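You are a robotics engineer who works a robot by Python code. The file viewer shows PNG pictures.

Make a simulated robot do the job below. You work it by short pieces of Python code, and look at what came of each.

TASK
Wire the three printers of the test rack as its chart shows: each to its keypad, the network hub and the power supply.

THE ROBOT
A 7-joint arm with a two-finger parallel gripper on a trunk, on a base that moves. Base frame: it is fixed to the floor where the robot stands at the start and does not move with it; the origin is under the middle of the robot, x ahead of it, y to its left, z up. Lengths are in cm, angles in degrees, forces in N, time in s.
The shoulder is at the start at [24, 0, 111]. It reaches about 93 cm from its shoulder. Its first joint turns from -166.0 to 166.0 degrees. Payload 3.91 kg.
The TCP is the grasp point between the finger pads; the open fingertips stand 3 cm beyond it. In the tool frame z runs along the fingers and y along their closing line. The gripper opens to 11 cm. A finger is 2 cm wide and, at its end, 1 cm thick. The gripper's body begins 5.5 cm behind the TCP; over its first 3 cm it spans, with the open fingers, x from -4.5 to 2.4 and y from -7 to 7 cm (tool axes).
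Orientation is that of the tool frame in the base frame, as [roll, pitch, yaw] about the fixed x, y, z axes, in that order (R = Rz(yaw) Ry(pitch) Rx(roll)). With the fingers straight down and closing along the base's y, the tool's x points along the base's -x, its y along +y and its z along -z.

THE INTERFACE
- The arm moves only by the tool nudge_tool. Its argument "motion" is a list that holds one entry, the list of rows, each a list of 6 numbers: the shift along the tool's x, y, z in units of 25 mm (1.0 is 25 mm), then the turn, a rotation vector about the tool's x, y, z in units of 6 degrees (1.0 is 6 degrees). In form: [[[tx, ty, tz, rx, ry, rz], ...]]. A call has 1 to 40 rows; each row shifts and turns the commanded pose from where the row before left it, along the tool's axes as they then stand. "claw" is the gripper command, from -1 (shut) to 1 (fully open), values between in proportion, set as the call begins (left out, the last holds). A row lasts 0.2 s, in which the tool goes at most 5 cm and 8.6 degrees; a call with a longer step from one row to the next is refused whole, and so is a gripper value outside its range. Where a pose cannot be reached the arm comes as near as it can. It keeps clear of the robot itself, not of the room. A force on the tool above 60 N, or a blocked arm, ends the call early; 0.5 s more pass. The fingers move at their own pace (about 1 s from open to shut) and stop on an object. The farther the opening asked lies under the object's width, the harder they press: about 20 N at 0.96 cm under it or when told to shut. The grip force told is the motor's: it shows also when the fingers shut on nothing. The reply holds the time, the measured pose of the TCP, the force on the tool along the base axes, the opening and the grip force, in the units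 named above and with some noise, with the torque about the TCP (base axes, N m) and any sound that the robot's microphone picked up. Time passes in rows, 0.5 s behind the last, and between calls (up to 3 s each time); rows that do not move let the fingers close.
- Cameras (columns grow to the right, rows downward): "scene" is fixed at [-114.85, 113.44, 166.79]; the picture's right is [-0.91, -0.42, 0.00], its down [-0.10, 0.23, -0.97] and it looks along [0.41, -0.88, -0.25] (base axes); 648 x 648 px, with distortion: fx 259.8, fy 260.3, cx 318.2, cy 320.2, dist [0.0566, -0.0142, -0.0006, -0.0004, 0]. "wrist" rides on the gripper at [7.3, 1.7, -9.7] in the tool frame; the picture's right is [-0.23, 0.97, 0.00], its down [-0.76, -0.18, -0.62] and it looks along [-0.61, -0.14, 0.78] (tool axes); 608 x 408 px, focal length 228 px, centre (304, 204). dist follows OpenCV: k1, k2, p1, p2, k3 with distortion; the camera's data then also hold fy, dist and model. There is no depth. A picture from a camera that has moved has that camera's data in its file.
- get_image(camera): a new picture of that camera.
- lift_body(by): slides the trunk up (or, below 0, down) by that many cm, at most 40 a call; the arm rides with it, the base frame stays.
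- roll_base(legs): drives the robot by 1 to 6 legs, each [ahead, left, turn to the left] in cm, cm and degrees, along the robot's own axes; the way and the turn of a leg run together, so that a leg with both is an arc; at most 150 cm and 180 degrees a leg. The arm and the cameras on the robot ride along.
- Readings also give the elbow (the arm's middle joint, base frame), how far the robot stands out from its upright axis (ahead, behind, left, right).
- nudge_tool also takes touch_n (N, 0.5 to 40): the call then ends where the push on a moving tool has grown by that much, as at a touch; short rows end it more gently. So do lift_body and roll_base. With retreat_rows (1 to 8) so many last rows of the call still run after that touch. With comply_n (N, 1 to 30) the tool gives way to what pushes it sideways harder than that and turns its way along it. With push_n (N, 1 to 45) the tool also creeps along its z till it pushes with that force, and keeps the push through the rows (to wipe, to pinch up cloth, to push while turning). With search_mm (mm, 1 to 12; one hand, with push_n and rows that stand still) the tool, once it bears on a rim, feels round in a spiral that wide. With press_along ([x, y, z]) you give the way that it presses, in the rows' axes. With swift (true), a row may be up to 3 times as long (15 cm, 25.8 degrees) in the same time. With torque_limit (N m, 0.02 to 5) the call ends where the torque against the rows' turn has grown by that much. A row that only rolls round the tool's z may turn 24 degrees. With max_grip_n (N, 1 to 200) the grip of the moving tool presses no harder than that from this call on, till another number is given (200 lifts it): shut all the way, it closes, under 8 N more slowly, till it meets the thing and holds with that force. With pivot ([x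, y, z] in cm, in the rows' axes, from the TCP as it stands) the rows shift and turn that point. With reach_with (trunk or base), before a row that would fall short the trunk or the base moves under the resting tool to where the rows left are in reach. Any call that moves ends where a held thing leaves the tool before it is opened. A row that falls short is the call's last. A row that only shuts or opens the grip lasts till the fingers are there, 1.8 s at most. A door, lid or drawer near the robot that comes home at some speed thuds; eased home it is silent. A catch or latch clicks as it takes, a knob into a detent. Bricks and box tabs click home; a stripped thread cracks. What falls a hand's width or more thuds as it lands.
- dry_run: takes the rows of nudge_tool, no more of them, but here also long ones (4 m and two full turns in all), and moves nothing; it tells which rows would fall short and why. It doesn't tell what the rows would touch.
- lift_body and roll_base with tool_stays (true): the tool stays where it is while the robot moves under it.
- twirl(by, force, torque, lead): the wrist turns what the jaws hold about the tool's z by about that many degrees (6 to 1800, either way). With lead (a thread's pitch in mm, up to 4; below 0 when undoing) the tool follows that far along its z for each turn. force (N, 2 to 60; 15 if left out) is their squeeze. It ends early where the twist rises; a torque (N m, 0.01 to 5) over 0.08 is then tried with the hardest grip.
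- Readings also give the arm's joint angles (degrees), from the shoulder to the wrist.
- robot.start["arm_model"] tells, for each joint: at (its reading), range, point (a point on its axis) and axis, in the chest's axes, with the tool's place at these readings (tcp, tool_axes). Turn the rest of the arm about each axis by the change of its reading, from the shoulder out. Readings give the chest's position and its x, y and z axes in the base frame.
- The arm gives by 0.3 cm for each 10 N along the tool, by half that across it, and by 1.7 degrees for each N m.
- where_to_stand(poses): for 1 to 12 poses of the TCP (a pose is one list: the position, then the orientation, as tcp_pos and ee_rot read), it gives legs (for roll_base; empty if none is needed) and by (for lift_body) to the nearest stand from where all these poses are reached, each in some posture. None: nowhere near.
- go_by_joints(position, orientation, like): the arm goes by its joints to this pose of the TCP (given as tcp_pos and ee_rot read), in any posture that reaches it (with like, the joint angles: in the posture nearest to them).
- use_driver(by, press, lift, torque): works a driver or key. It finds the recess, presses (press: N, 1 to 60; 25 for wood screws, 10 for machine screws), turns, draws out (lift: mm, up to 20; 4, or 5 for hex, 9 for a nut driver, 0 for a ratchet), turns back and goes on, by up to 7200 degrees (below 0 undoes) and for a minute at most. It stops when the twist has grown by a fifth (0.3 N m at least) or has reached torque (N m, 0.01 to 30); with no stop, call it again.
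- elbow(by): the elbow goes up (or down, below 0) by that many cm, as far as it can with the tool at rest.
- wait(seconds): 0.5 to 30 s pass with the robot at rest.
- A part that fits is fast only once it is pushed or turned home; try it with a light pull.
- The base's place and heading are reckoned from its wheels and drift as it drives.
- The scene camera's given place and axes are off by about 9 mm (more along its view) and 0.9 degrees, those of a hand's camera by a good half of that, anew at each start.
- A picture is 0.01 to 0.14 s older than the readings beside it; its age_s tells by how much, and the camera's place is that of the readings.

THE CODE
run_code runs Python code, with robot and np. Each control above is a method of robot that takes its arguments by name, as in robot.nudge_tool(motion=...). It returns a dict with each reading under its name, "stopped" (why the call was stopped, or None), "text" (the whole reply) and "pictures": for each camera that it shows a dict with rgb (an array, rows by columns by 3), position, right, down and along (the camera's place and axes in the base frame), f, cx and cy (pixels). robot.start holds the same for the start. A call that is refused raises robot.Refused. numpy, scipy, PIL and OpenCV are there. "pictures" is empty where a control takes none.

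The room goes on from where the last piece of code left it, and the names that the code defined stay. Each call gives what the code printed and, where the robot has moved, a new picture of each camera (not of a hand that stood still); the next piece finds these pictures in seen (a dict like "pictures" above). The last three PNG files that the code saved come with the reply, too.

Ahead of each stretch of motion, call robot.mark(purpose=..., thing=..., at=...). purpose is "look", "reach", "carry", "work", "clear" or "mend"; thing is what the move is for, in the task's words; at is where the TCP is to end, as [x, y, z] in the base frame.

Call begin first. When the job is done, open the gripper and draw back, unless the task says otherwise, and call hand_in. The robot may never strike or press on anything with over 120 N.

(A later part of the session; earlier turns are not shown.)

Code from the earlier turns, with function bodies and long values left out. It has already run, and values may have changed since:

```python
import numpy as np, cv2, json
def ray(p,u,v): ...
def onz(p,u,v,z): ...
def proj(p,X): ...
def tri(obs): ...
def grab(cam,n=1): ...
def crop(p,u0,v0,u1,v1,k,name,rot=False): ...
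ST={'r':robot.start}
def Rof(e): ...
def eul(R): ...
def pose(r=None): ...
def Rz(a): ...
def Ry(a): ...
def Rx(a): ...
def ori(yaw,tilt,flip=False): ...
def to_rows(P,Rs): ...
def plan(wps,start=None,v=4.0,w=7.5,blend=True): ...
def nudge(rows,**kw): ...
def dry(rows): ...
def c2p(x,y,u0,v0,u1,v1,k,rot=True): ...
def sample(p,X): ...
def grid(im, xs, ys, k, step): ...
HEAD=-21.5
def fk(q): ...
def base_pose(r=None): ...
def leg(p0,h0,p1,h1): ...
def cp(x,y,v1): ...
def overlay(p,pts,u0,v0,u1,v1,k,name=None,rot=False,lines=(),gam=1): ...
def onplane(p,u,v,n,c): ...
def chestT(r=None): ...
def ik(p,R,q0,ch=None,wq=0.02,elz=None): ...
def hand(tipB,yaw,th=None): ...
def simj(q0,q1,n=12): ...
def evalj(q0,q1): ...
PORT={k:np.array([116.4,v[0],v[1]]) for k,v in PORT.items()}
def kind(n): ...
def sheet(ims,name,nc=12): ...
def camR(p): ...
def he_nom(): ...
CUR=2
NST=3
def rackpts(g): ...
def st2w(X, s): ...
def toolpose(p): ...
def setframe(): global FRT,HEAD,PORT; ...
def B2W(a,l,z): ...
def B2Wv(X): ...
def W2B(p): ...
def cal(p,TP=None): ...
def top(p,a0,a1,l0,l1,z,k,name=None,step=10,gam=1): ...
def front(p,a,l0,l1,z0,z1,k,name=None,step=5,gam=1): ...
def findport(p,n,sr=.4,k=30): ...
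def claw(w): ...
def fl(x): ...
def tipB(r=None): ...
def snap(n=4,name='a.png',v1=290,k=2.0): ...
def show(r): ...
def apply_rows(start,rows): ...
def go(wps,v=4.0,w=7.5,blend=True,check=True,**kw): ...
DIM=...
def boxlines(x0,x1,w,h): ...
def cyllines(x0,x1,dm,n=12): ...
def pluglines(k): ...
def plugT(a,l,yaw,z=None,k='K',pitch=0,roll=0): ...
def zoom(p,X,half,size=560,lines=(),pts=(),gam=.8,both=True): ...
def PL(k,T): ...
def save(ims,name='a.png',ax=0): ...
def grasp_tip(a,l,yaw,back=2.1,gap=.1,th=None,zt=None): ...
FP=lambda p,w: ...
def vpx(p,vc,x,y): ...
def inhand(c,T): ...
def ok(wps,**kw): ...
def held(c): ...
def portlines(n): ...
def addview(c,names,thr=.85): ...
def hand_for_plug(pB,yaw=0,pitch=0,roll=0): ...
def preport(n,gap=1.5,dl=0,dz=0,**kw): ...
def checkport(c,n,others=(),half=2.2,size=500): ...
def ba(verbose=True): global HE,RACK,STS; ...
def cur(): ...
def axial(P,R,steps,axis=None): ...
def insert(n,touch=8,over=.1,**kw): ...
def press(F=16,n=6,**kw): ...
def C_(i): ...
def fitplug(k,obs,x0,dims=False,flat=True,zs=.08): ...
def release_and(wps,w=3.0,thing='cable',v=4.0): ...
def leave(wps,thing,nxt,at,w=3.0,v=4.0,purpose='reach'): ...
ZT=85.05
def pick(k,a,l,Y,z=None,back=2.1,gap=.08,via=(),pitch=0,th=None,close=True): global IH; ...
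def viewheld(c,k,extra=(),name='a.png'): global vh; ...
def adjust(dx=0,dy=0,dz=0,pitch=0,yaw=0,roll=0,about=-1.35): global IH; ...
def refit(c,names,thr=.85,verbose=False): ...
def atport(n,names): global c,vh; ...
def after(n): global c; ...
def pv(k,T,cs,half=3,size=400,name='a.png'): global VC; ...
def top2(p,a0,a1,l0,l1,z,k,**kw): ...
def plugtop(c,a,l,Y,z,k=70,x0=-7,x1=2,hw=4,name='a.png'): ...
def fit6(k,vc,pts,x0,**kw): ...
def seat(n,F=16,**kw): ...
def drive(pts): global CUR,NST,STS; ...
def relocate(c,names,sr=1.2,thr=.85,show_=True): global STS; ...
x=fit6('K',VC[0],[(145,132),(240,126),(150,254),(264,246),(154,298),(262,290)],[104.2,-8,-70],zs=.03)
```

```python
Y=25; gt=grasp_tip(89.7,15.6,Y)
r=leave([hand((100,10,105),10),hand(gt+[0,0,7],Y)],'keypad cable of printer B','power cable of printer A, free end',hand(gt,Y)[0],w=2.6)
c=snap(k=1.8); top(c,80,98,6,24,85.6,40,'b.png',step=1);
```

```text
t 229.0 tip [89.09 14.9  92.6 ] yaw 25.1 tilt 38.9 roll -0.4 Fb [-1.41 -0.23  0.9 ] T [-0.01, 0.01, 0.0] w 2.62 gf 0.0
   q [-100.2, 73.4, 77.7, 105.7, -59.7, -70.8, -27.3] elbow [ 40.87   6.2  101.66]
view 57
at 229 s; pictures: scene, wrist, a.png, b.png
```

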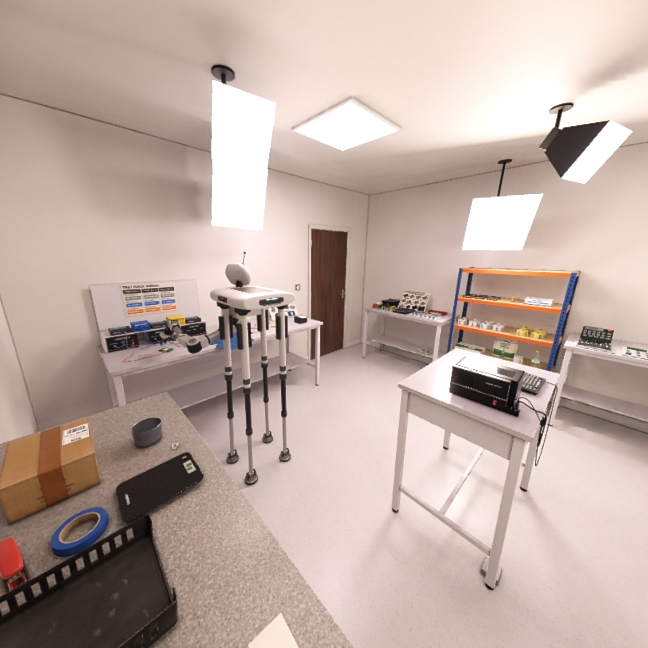

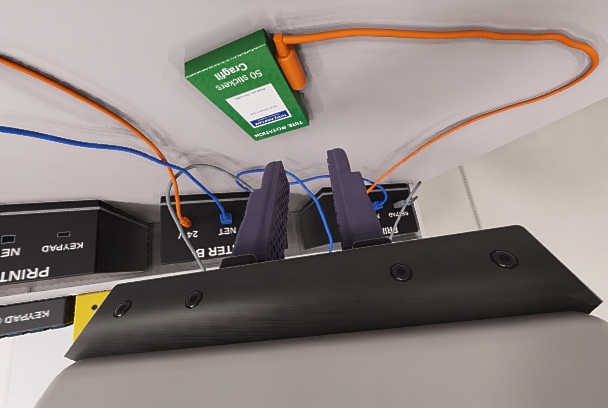

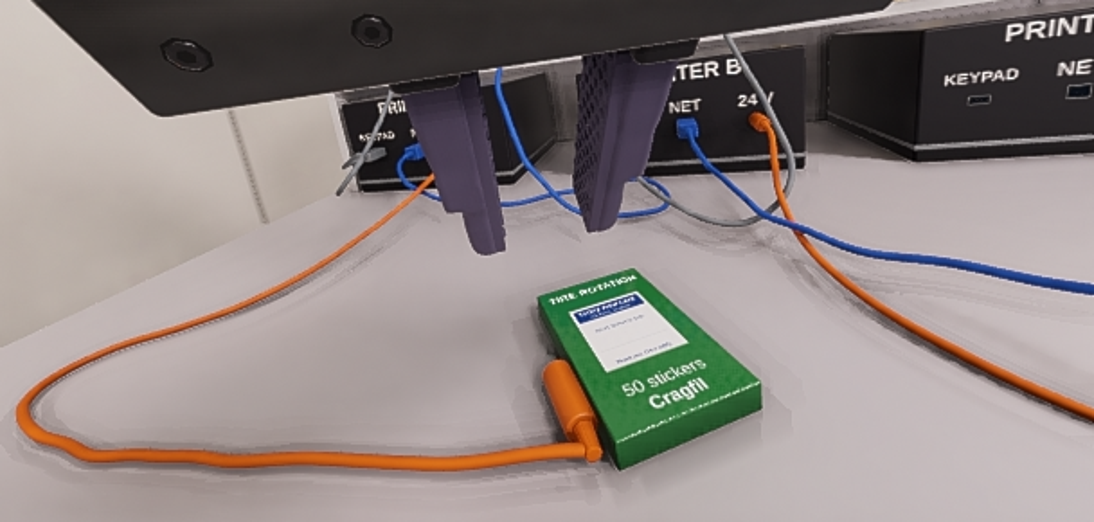

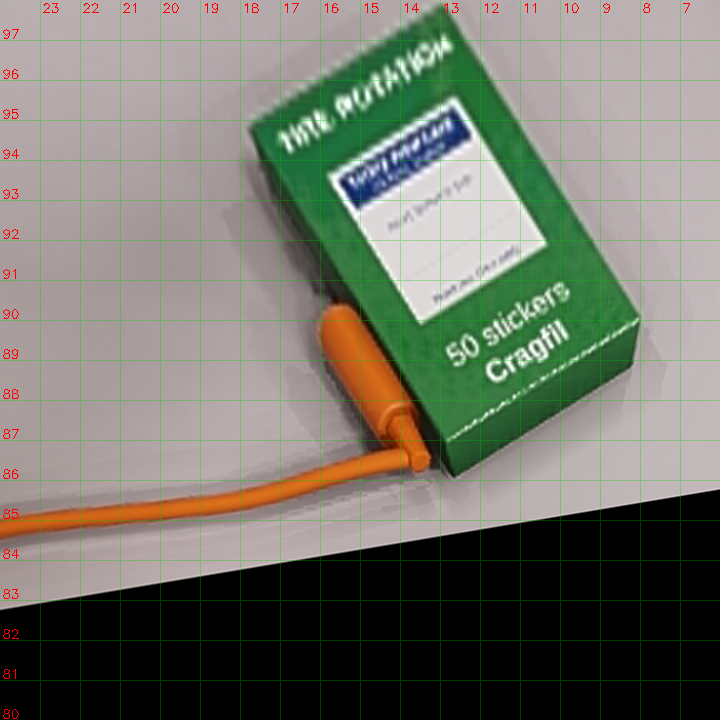

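```python
th=22; Y=-80; d=np.array([np.cos(np.radians(Y)),np.sin(np.radians(Y))])
gt=np.r_[np.array([85.55,19.0])+d*np.cos(np.radians(th)),ZT+.03+np.sin(np.radians(th))]
robot.mark(purpose='mend',thing='power cable of printer A, free end against the box',at=fl(hand(gt,Y,th)[0]))
print(ok([hand(gt+[0,0,3.5],Y,th),hand(gt,Y,th),hand((88,30,86),-75,th)])[1])
r=go([hand(gt+[0,0,3.2],Y,th)],claw=claw(1.9))
c=snap(name=None); top(c,80,94,11,26,85.3,36,'a.png',step=1);
```

```text
would fall short: row 18, 19, 20 (row 18: the arm is stretched; short by 2.8 cm and 1.0 degrees; no clear posture reaches the last pose from here; it does with the base 14.1 cm ahead and 14.1 to the left; with reach_with the robot looks for a place from which the rows are in reach)
t 232.5 tip [85.82 17.96 88.43] yaw -79.8 tilt 22.2 roll 0.2 Fb [-0.93  0.18 -0.3 ] T [-0.01, 0.0, -0.01] w 1.89 gf 0.0
   q [-77.4, 83.8, 78.0, 48.9, -98.7, -101.9, 106.7] elbow [ 54.45   5.63 107.64]
view 58
at 233 s; pictures: scene, wrist, a.png
```

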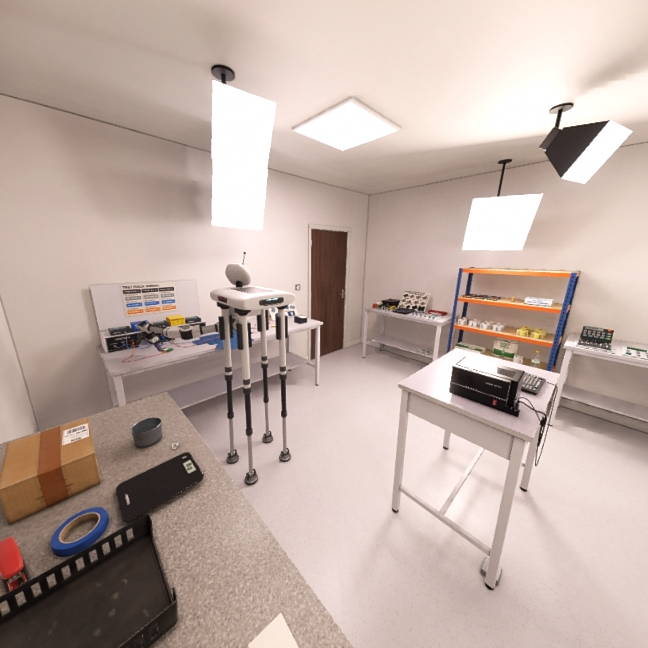

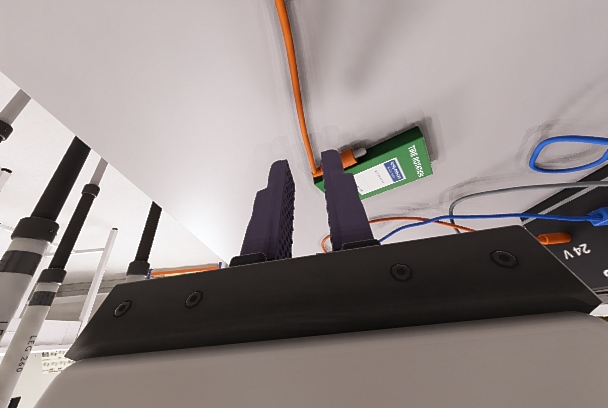

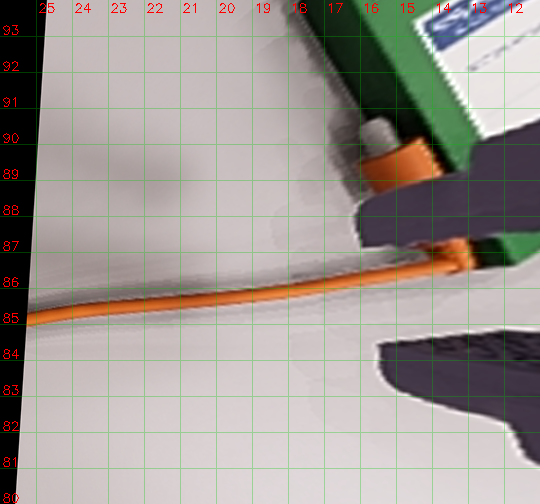

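```python
def drive(pts,**kw):
    global CUR,NST,STS
    p0,h0=base_pose(); legs=[]
    for a,l,h in pts:
        p1=B2W(a,l,0)[:2]; legs.append(leg(p0,h0,p1,HEAD+h)); p0,h0=p1,HEAD+h
    r=robot.roll_base(legs=legs,**kw); ST['r']=r
    STS=np.vstack([STS,STS[CUR]]); CUR=NST; NST+=1; setframe()
    show(r); print('base',W2B(np.r_[base_pose()[0],0])[:2],base_pose()[1]-HEAD); return r
print(W2B(np.r_[base_pose()[0],0]))
r=drive([(25,-10,0)],tool_stays=True)
c=snap(name=None); top(c,80,94,11,26,85.3,36,'a.png',step=1);
```

```text
[ 19.83 -28.56   0.  ]
t 237.2 tip [85.75 18.84 88.39] yaw -79.9 tilt 22.1 roll 0.2 Fb [ 0.37  0.15 -1.1 ] T [0.03, -0.03, -0.02] w 1.89 gf 0.0
   q [-95.6, 76.0, 79.6, 101.5, -99.7, -96.9, 73.0] elbow [ 48.56  26.24 103.11]
base [24.86 -9.21] -0.026539139232401254
view 59
at 237 s; pictures: scene, wrist, a.png
```

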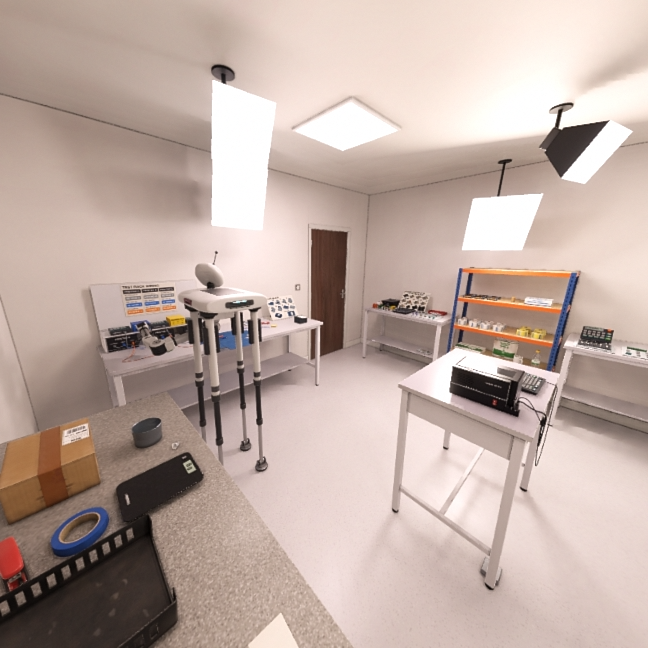

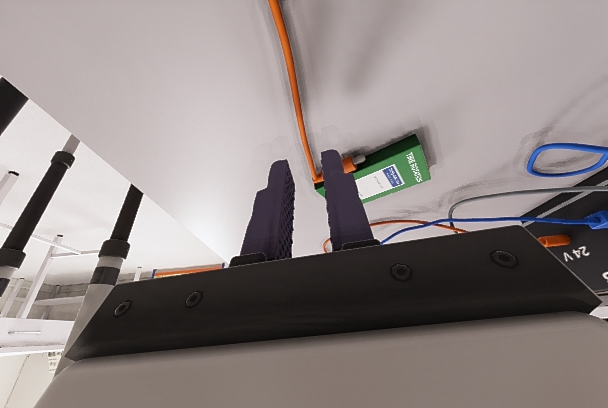

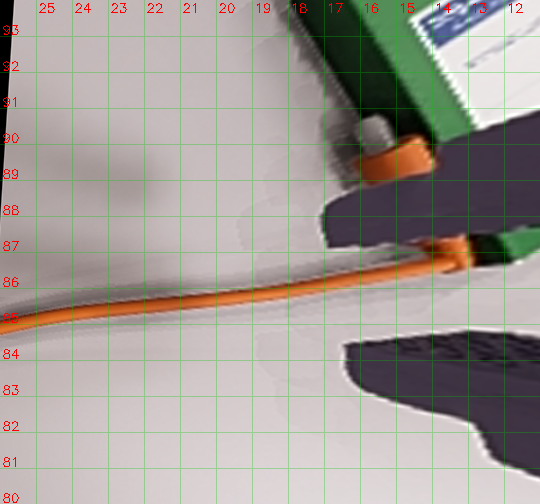

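```python
gt=np.r_[np.array([85.82,19.2])+d*np.cos(np.radians(th)),ZT+.03+np.sin(np.radians(th))]
r=go([hand(gt+[0,0,1.0],Y,th),hand(gt,Y,th)],v=.9,touch_n=4)
r=nudge([[0]*6],claw=-1.0)
assert .1<r['grip_width']<.5
r=go([hand(gt+[0,3,.35],Y,th),hand((87.5,29.5,gt[2]+.2),-72,th)],v=2)
c=snap(name=None); top(c,80,98,11,33,85.5,30,'a.png',step=1);
```

```text
t 239.0 tip [86.03 18.37 85.46] yaw -79.9 tilt 22.1 roll 0.2 Fb [-0.66  0.6   0.6 ] T [0.03, 0.0, 0.02] w 1.89 gf 0.1
   q [-95.7, 73.4, 81.9, 101.7, -96.7, -95.2, 73.5] elbow [ 48.7   25.68 100.78]
t 239.8 tip [86.02 18.38 85.46] yaw -79.9 tilt 22.1 roll 0.2 Fb [0.39 0.37 0.5 ] T [0.02, -0.02, 0.02] w 0.29 gf 20.1
   q [-95.7, 73.4, 81.9, 101.7, -96.7, -95.2, 73.5] elbow [ 48.7   25.68 100.78]
    mean force: [-0.28, -0.15, -0.14]
t 241.9 tip [87.64 29.31 85.64] yaw -72.1 tilt 21.9 roll -0.4 Fb [ 0.17 -0.15  0.7 ] T [0.02, 0.02, 0.0] w 0.29 gf 20.4
   q [-92.2, 76.6, 79.4, 81.2, -97.0, -96.2, 82.5] elbow [ 50.99  25.73 103.21]
view 60
at 242 s; pictures: scene, wrist, a.png
```

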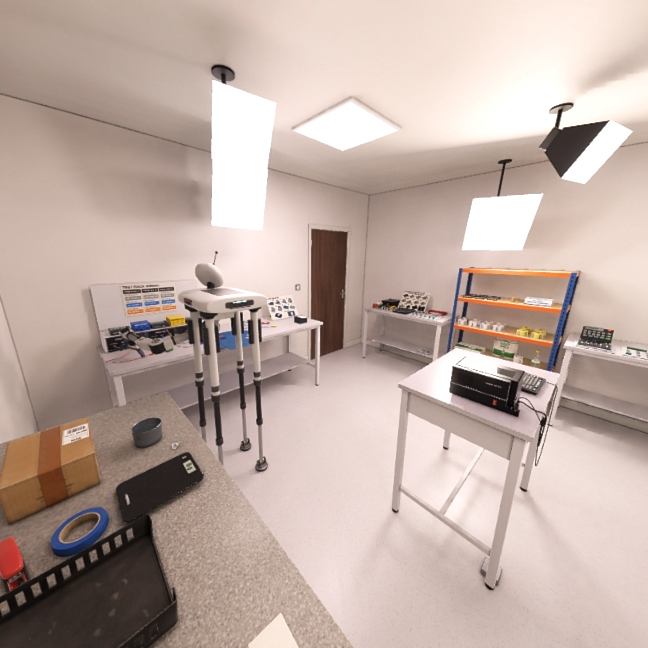

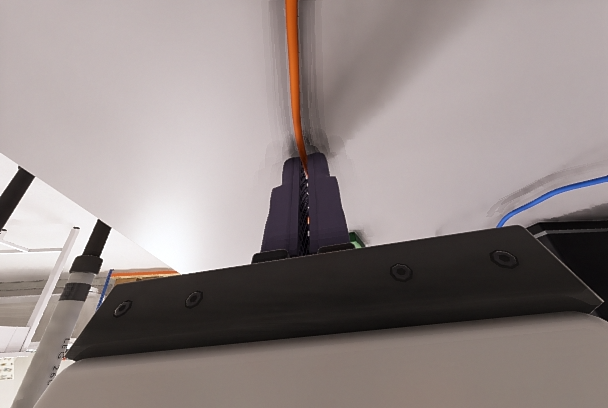

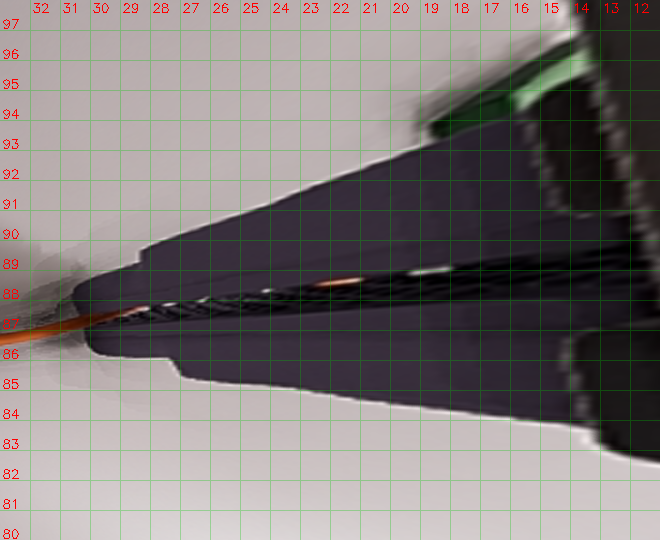

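```python
robot.mark(purpose='reach',thing='power cable of printer A, free end',at=fl(hand((89,22,85.7),-72)[0]))
st=cur()
r=nudge([[0]*6]*2+plan([hand((87.7,29,88.5),-72,th+3),hand((89,23,91.3),-72)],start=st,v=2.5),claw=claw(2.7))
c=snap(name=None); top(c,80,98,11,33,85.6,30,'a.png',step=1);
```

```text
t 244.6 tip [89.   22.94 91.06] yaw -72.0 tilt 37.8 roll 0.2 Fb [-0.05  0.41  0.2 ] T [0.0, -0.02, -0.03] w 2.69 gf 0.0
   q [-92.2, 73.3, 72.7, 84.7, -109.2, -98.2, 76.6] elbow [ 50.76  25.56 101.58]
view 61
at 245 s; pictures: scene, wrist, a.png
```

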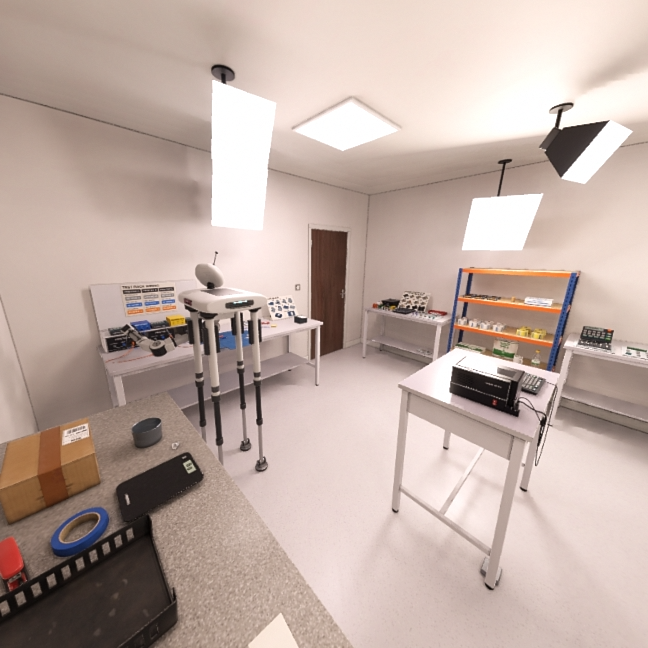

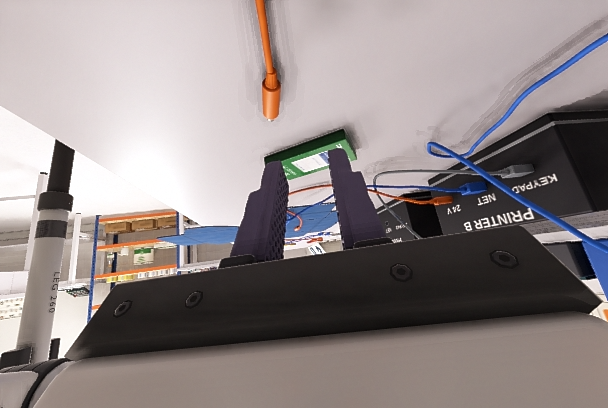

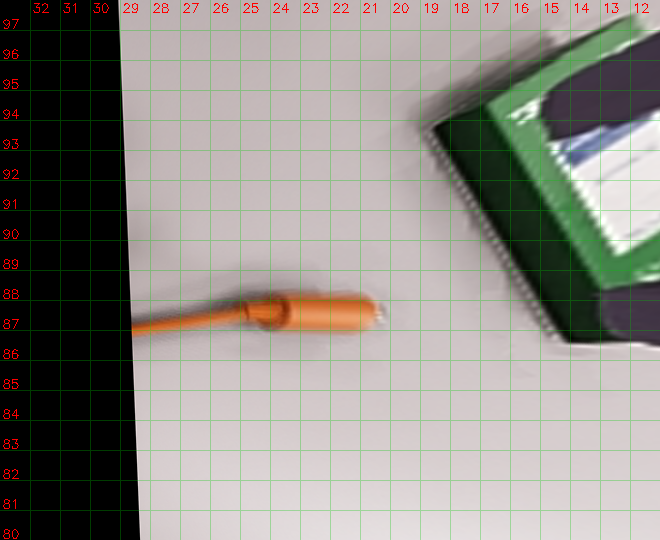

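```python
pv('P',plugT(87.58,21.3,-91,k='P'),[c])
```

```text
at 245 s; pictures: a.png
```

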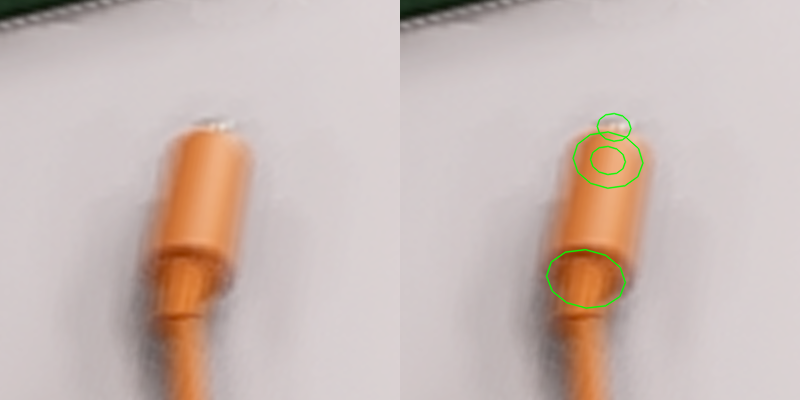

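```python
ca=snap(2,name=None); r=robot.wait(seconds=1.0); c=snap(2,name=None)
save([top(ca,82,95,13,29,85.6,30,step=1),top(c,82,95,13,29,85.6,30,step=1)],ax=1)
```

```text
view 62
view 63
at 251 s; pictures: scene, wrist, a.png
```

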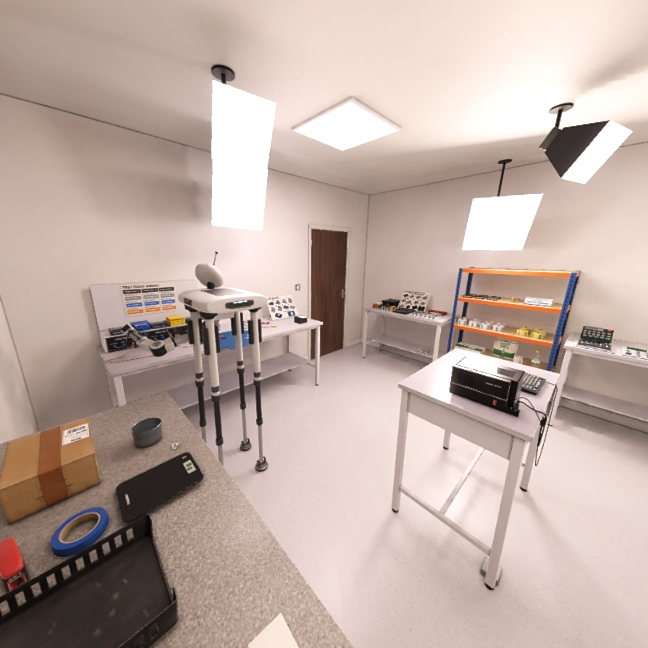

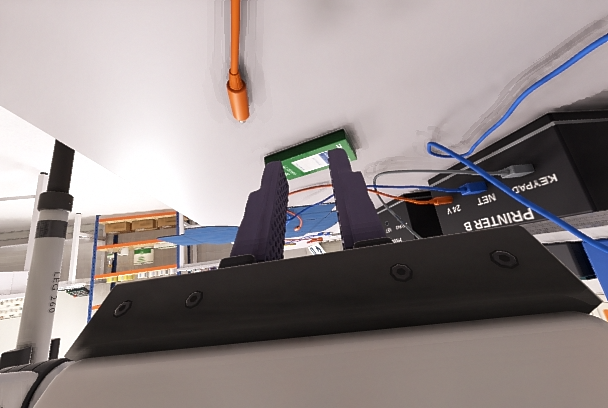

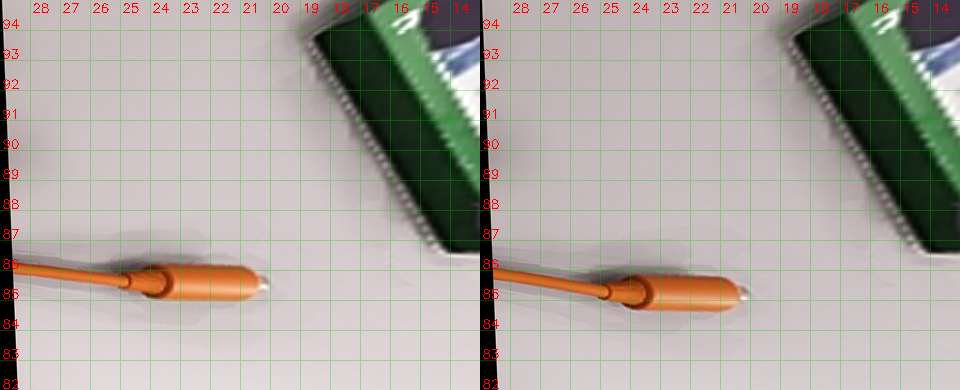

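```python
from scipy.optimize import minimize
def autofit(c,k,x0,z=None,half=3.5,size=240):
    T=plugT(*x0,z=z,k=k); im,vc=zoom(c,T[0]+T[1]@[-1.3,0,0],half,size=size,gam=1,both=False); f=im.astype(float)
    s=(f[...,0]-f[...,2])/(f[...,0]+f[...,2]+20) if k=='P' else (f[...,2]-f[...,0])/(f[...,0]+f[...,2]+20)
    m=np.clip((s-.14)/.14,0,1); D=DIM[k]; t=np.linspace(0,2*np.pi,24)
    def ring(x,r): return np.c_[np.full(24,x),r*np.cos(t),r*np.sin(t)]
    body=np.r_[ring(0,.57),ring(-D['L'],.57)] if k=='P' else np.array([[x,y*D['W']/2,z_*D['H']/2] for x in (0,-D['L']) for y in (-1,1) for z_ in (-1,1)])
    rel=np.r_[ring(-D['L'],.4),ring(-D['L']-1.2,.27)]
    def rend(x):
        T=plugT(*x,z=z,k=k); M=np.zeros((size,size),np.uint8)
        for Pn in (body,rel): cv2.fillConvexPoly(M,cv2.convexHull((proj(vc,T[0]+Pn@T[1].T)*16).astype(np.int32)),255,cv2.LINE_AA,4)
        return cv2.GaussianBlur(M.astype(float)/255,(0,0),1.2)
    cost=lambda x:((rend(x)-m)**2).sum()
    best=min(([x0[0]+i,x0[1]+j,x0[2]] for i in (-1.2,-.6,0,.6,1.2) for j in (-1.2,-.6,0,.6,1.2)),key=cost)
    x=minimize(cost,best,method='Nelder-Mead',options=dict(initial_simplex=np.array(best)+np.r_[np.zeros((1,3)),np.diag([.3,.3,8])],xatol=.01,fatol=.5)).x
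    print('auto',x,'miss',((rend(x)>.5)&(m<.3)).sum()/(rend(x)>.5).sum()); return x
xa=autofit(c,'P',[85.2,21.3,-91])
c=snap(2,name=None); x=autofit(c,'P',xa); pv('P',plugT(*x,k='P'),[c],name='b.png',size=300)
assert abs(x[2]+91)<15 and abs(x[1]-21.3)<1 and 82<x[0]<87
v_=np.clip((x[0]-xa[0])*.4,-.5,.5); a_,l_,Y=x[0]+v_,x[1],x[2]
gt=grasp_tip(a_,l_,Y,gap=.04)
r=go([hand(gt+[0,0,1.5],Y),hand(gt,Y)],v=1.2,touch_n=5,claw=claw(4.0))
r=nudge([[0]*6],claw=-1.0)
c=snap(name=None); IH=inhand(c,plugT(a_,l_,Y,k='P')); print(IH[0]); viewheld(c,'P')
```

```text
auto [ 85.21  21.19 -91.7 ] miss 0.012311557788944723
view 64
auto [ 85.01  21.2  -91.83] miss 0.016430171769977596
t 255.6 tip [85.02 22.74 85.83] yaw -92.2 tilt 38.4 roll 0.1 Fb [-0.34 -0.24  0.4 ] T [0.0, 0.0, 0.01] w 4.02 gf 0.1
   q [-92.2, 76.4, 84.1, 80.8, -113.4, -101.8, 99.5] elbow [ 51.02  26.07 103.28]
t 256.6 tip [85.03 22.75 85.83] yaw -92.2 tilt 38.4 roll 0.1 Fb [ 0.68 -0.38 -0.4 ] T [0.0, 0.01, 0.03] w 1.09 gf 19.9
   q [-92.2, 76.3, 84.1, 80.7, -113.4, -101.8, 99.5] elbow [ 50.82  26.16 102.87]
    mean force: [-0.02, -0.04, 0.24]
view 65
[-1.03  0.    4.07]
at 257 s; pictures: scene, wrist, b.png, a.png
```

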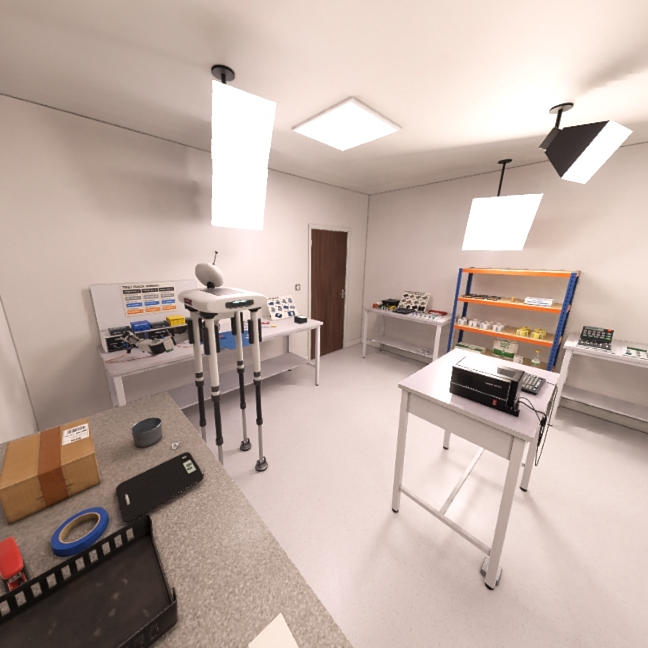

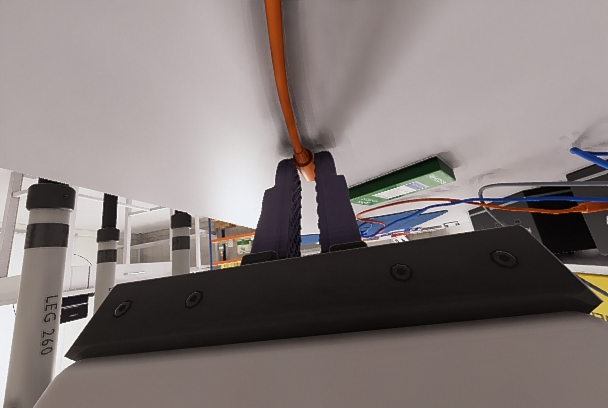

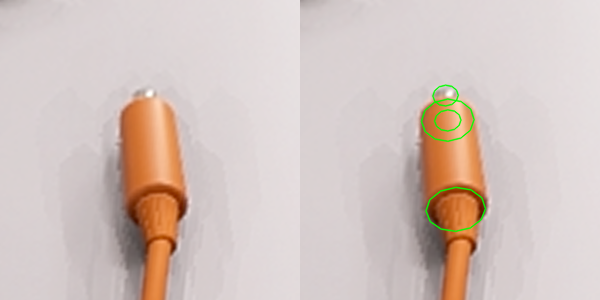

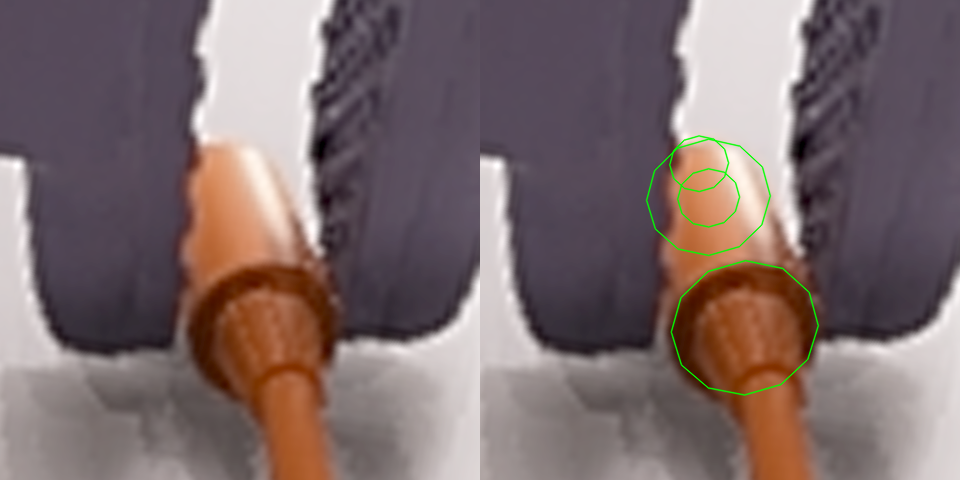

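```python
adjust(dy=.03,dz=-.01)
robot.mark(purpose='carry',thing='power cable of printer A to POWER 1',at=fl(hand_for_plug(PORT['P1'])[0]))
r=go([hand((87,22,96),-88),hand((95,15,107),-55),hand((103,2,106),-15),preport('P1',5,0,1.0,yaw=-2),preport('P1',2.0)],v=3.2)
c=snap(name=None); c=relocate(c,['P3','KC','CK','CN','CP'],sr=.8,show_=False)
def checkheld(n):
    k=kind(n); Th=held(c)
    print('plug tip - port',W2B(Th[0]+Th[1]@[DIM[k]['l'],0,0])-PORT[n],'axis',Rz(HEAD).T@Th[1][:,0]*57.3)
    i1,vh=zoom(c,Th[0],2.2,size=480,lines=PL(k,Th)+portlines(n),gam=.65); save([i1])
checkheld('P1')
```

```text
t 260.9 tip [111.98  -1.27 100.61] yaw 0.3 tilt 38.2 roll 0.2 Fb [-0.51 -0.63  0.5 ] T [-0.02, -0.03, -0.03] w 1.09 gf 20.6
   q [-62.1, 106.2, 91.0, 104.3, -76.3, -58.4, -51.3] elbow [ 68.31  19.6  121.12]
view 66
P3 [0.15 0.05] 0.99; KC [0.2 0.1] 0.92; CK [0.15 0.15] 0.88; CN [0.15 0.1 ] 0.91; CP [0.2 0.1] 0.98; 
P3 [0. 0.] 0.99; KC [0.   0.03] 0.86; CK [0. 0.] 0.94; CN [0. 0.] 0.93; CP [0.03 0.  ] 0.95; 
frame shift [0.04 0.12 0.05] sd [0.14 0.09 0.2 ] res 0.21035442114390435
plug tip - port [-2.15  0.02 -0.14] axis [57.3   0.29 -0.19]
at 261 s; pictures: scene, wrist, a.png
```

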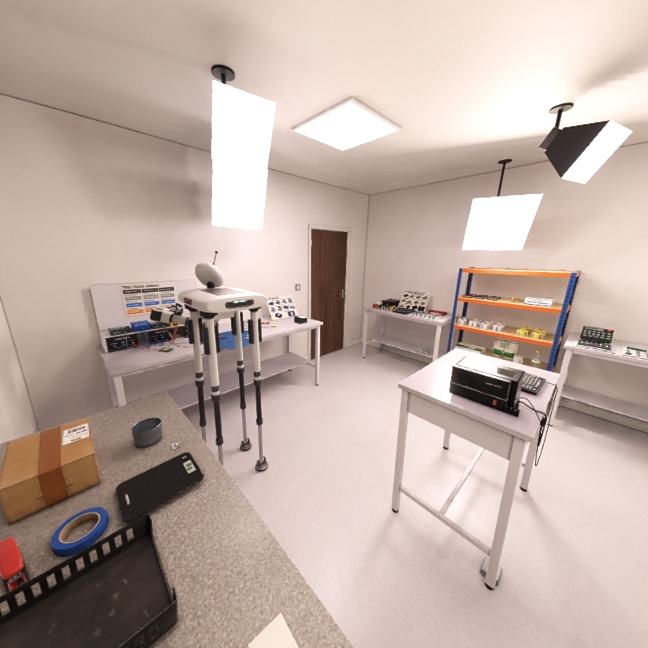

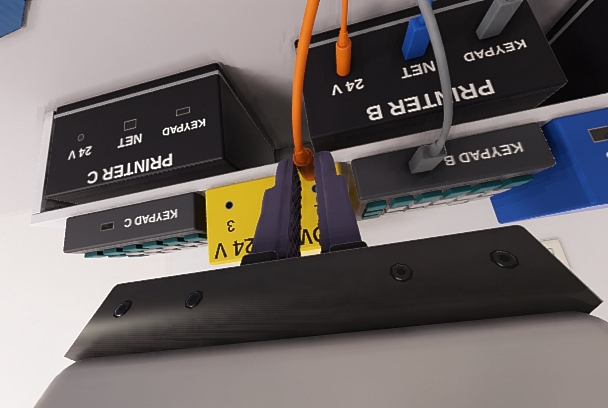

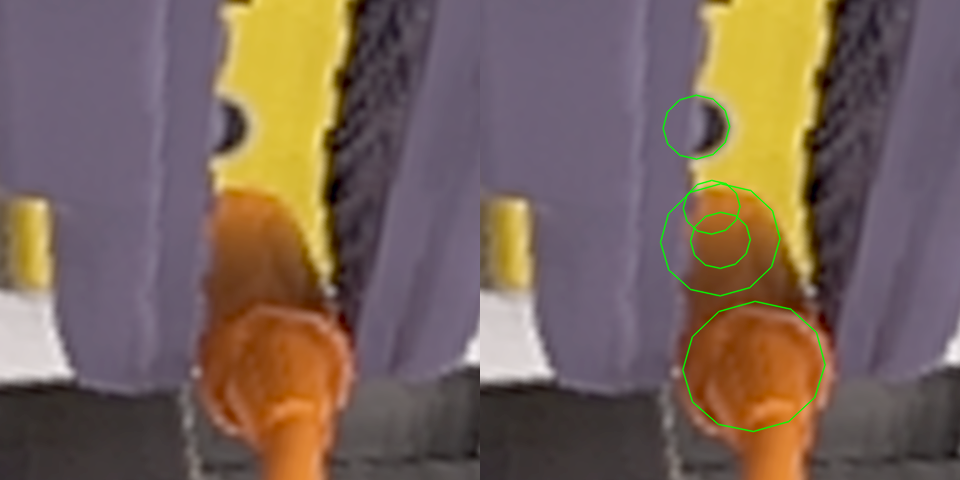

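```python
adjust(dz=-.06)
robot.mark(purpose='work',thing='power cable of printer A into POWER 1',at=fl(hand_for_plug(PORT['P1'])[0]))
print(seat('P1')); after('P1')
```

```text
t 264.1 tip [114.72  -1.55 100.8 ] yaw 0.3 tilt 38.0 roll 0.1 Fb [-0.81  2.37  0.3 ] T [0.12, -0.02, 0.09] w 1.09 gf 19.8
   q [-58.4, 104.9, 90.9, 97.9, -77.5, -59.0, -47.7] elbow [ 69.94  18.5  120.3 ]
    stopped in row 13: the force on the tool changed by as much as was asked; the commanded pose now lies on the row's line, as far along as the tool got
body front - port [-0.25 -0.15  0.06]
t 265.4 tip [115.07  -1.47 100.95] yaw 0.2 tilt 37.9 roll -0.1 Fb [-10.8    2.67  -2.6 ] T [0.22, 0.3, 0.12] w 1.09 gf 20.0
   q [-57.7, 104.6, 91.0, 96.8, -77.6, -59.2, -47.1] elbow [ 70.72  18.48 120.09]
    mean force: [-6.24, 5.19, -1.45]
    heard: snap
body front - port [ 0.1  -0.08  0.21]
True
view 67
at 265 s; pictures: scene, wrist, a.png
```

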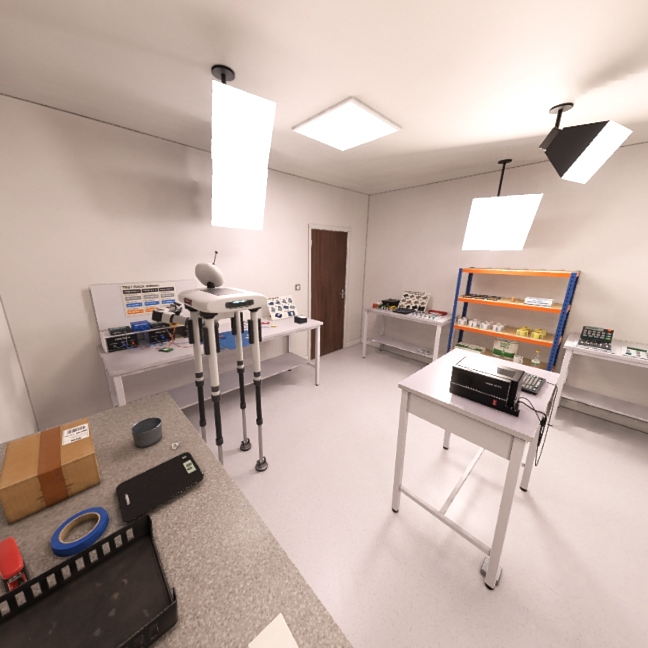

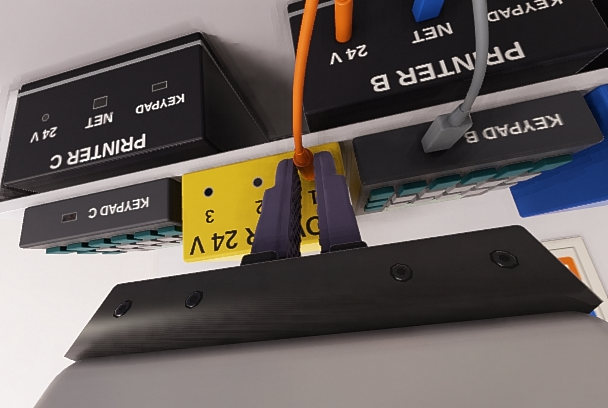

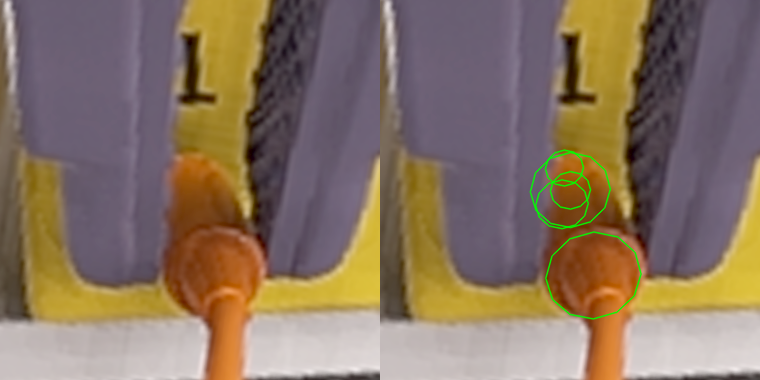

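```python
Y=-90; gt=grasp_tip(90.1,-42.3,Y)
r=leave([hand((102,-15,105),-30),hand(gt+[0,1.5,7],Y)],'power cable of printer A','network cable of printer B, free end',hand(gt,Y)[0],w=2.9)
c=snap(k=1.8); top(c,82,104,-52,-30,85.7,24,'b.png',step=2);
```

```text
t 270.1 tip [ 90.26 -39.4   92.77] yaw -90.3 tilt 38.1 roll 0.6 Fb [ 0.34  0.24 -0.5 ] T [0.0, -0.01, -0.01] w 2.85 gf 0.0
   q [-37.1, 88.8, 89.5, 115.8, -97.3, -53.5, 14.4] elbow [ 79.65   9.69 110.5 ]
view 68
at 270 s; pictures: scene, wrist, a.png, b.png
```

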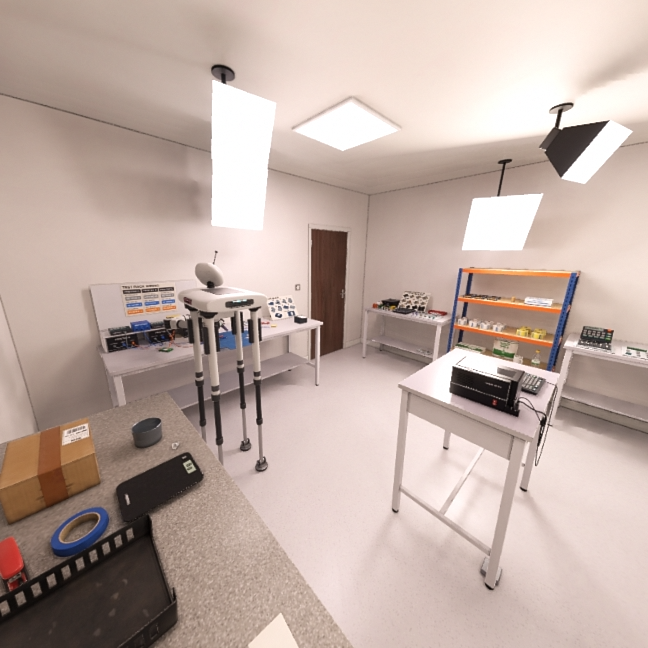

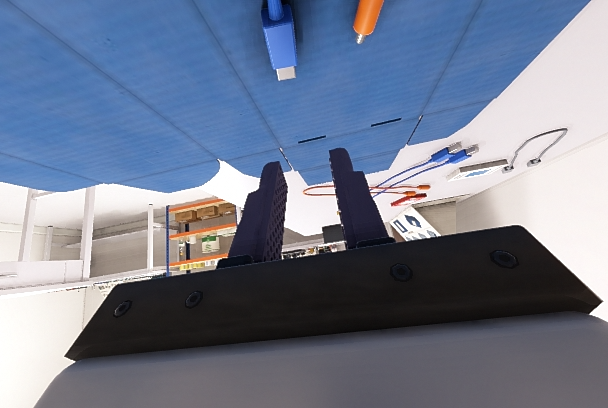

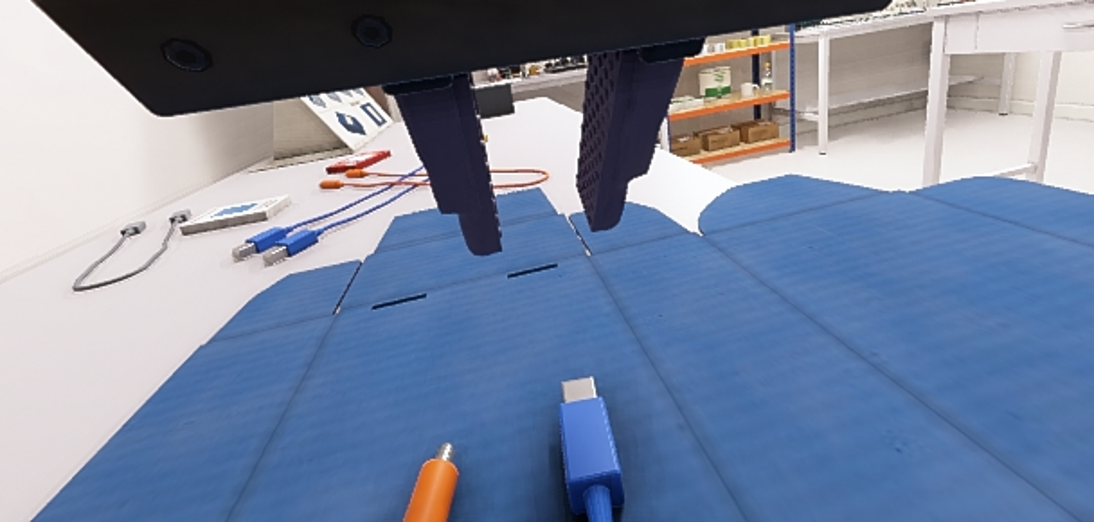

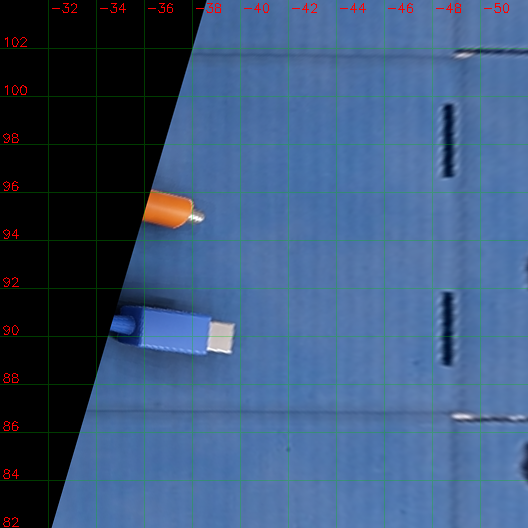

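```python
pv('N',plugT(90.1,-38.2,-95,z=ZT+.2+.575,k='N'),[c]); 
c35=C_(35); c53=C_(53)
i1,vv=zoom(c53,B2W(97,-10.6,85.1),2.5,size=400,both=False,lines=[(B2W(96,-10.6,85.05),B2W(96,-10.6,85.55))]); save([i1],'b.png')
```

```text
at 270 s; pictures: a.png, b.png
```

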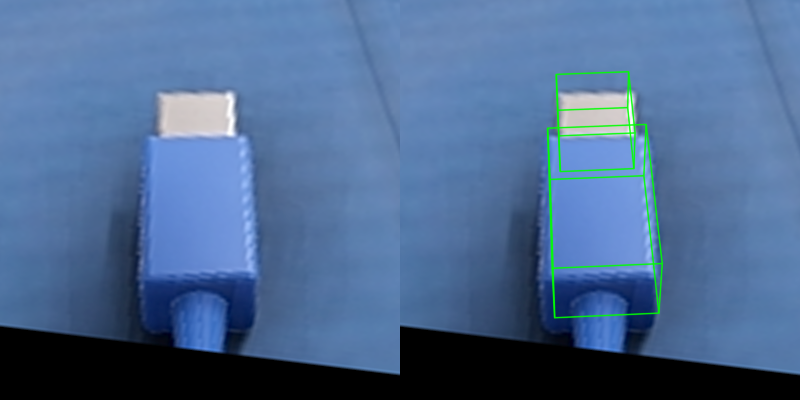

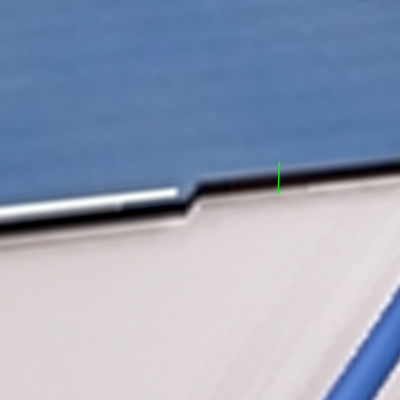

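```python
ZT0=85.05; ZT=ZT0+.17
x=fit6('N',VC[0],[(146,138),(249,135),(141,276),(258,275),(146,334),(253,330)],[90.1,-38,-97],zs=.03)
r=pick('N',x[0],x[1],x[2],gap=.12); ZT=ZT0
```

```text
fit [ 90.12 -37.98 -97.25   0.01   0.11  -0.02   2.7    1.5    1.15] rms 0.7586742772653009
t 273.8 tip [ 90.32 -36.65  85.95] yaw -97.1 tilt 38.0 roll 0.0 Fb [-1.23 -0.69  3.6 ] T [-0.02, 0.08, 0.0] w 2.85 gf 0.1
   q [-40.3, 82.6, 95.1, 112.9, -99.0, -54.0, 29.9] elbow [ 78.48  11.02 105.67]
t 274.5 tip [ 90.14 -36.53  85.91] yaw -97.1 tilt 38.0 roll -0.1 Fb [-1.39  0.53  2.8 ] T [0.02, 0.03, 0.04] w 1.51 gf 20.4
   q [-40.4, 82.5, 95.1, 113.0, -99.1, -54.1, 29.9] elbow [ 78.35  11.07 106.12]
    mean force: [-0.36, 0.42, 3.62]
view 69
IH [-1.02  0.    4.  ]
at 275 s; pictures: scene, wrist, a.png
```

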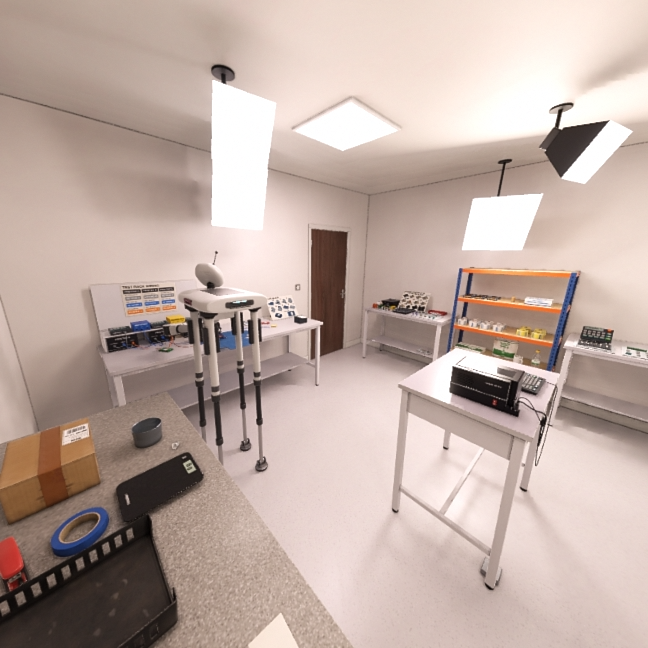

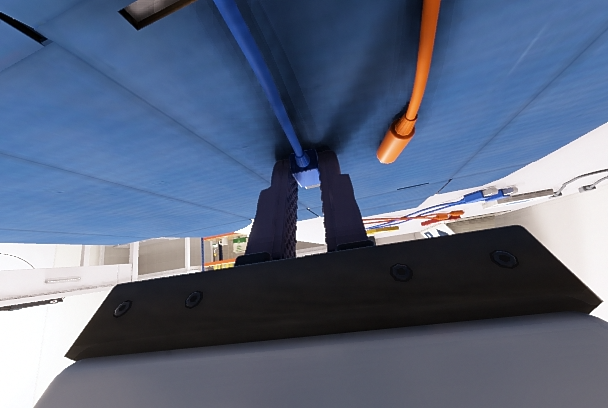

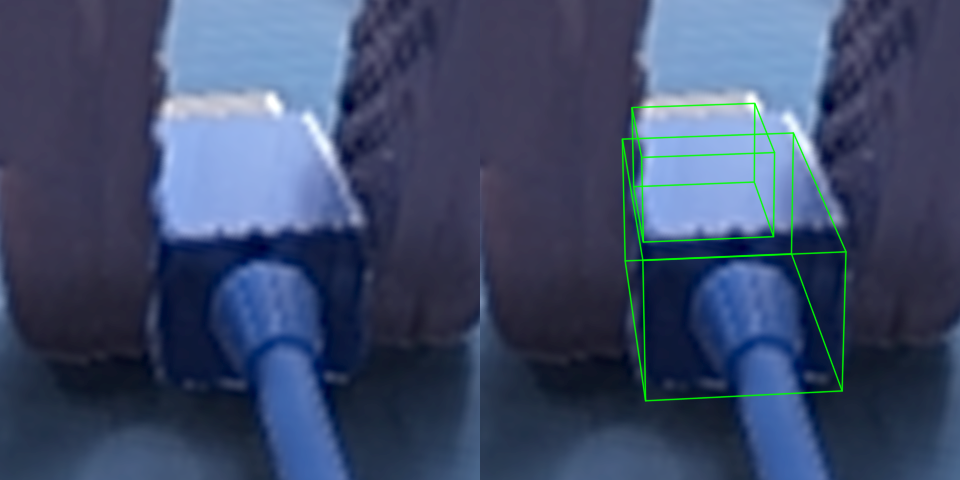

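```python
adjust(dx=-.08,dy=.03,dz=.2)
robot.mark(purpose='carry',thing='network cable of printer B to NETWORK 1',at=fl(hand_for_plug(PORT['N1'])[0]))
r=go([hand((90.5,-35,95),-95),hand((93,-15,106),-55),hand((98,14,109),-12),hand((104,26,105),0),preport('N1',4.5,0,.8),preport('N1')],v=3.4)
atport('N1',['N3','CK','CN'])
```

```text
t 280.4 tip [112.53  26.37 100.55] yaw -0.1 tilt 38.3 roll -0.0 Fb [0.17 0.39 0.  ] T [-0.02, 0.0, -0.01] w 1.5 gf 19.7
   q [-74.1, 96.8, 86.3, 75.7, -94.3, -57.0, -2.4] elbow [ 61.78  24.26 114.96]
view 70
N3 [0.03 0.1 ] 0.98; CK [0.4 0.4] 0.0; CN [0.4 0.4] 0.0; 
pose shift [-0.03 -0.01 -0.08] res 0.060160110737598416
plug tip - port [-1.22 -0.32  0.01] axis [57.3  -0.08  0.25]
at 280 s; pictures: scene, wrist, a.png
```

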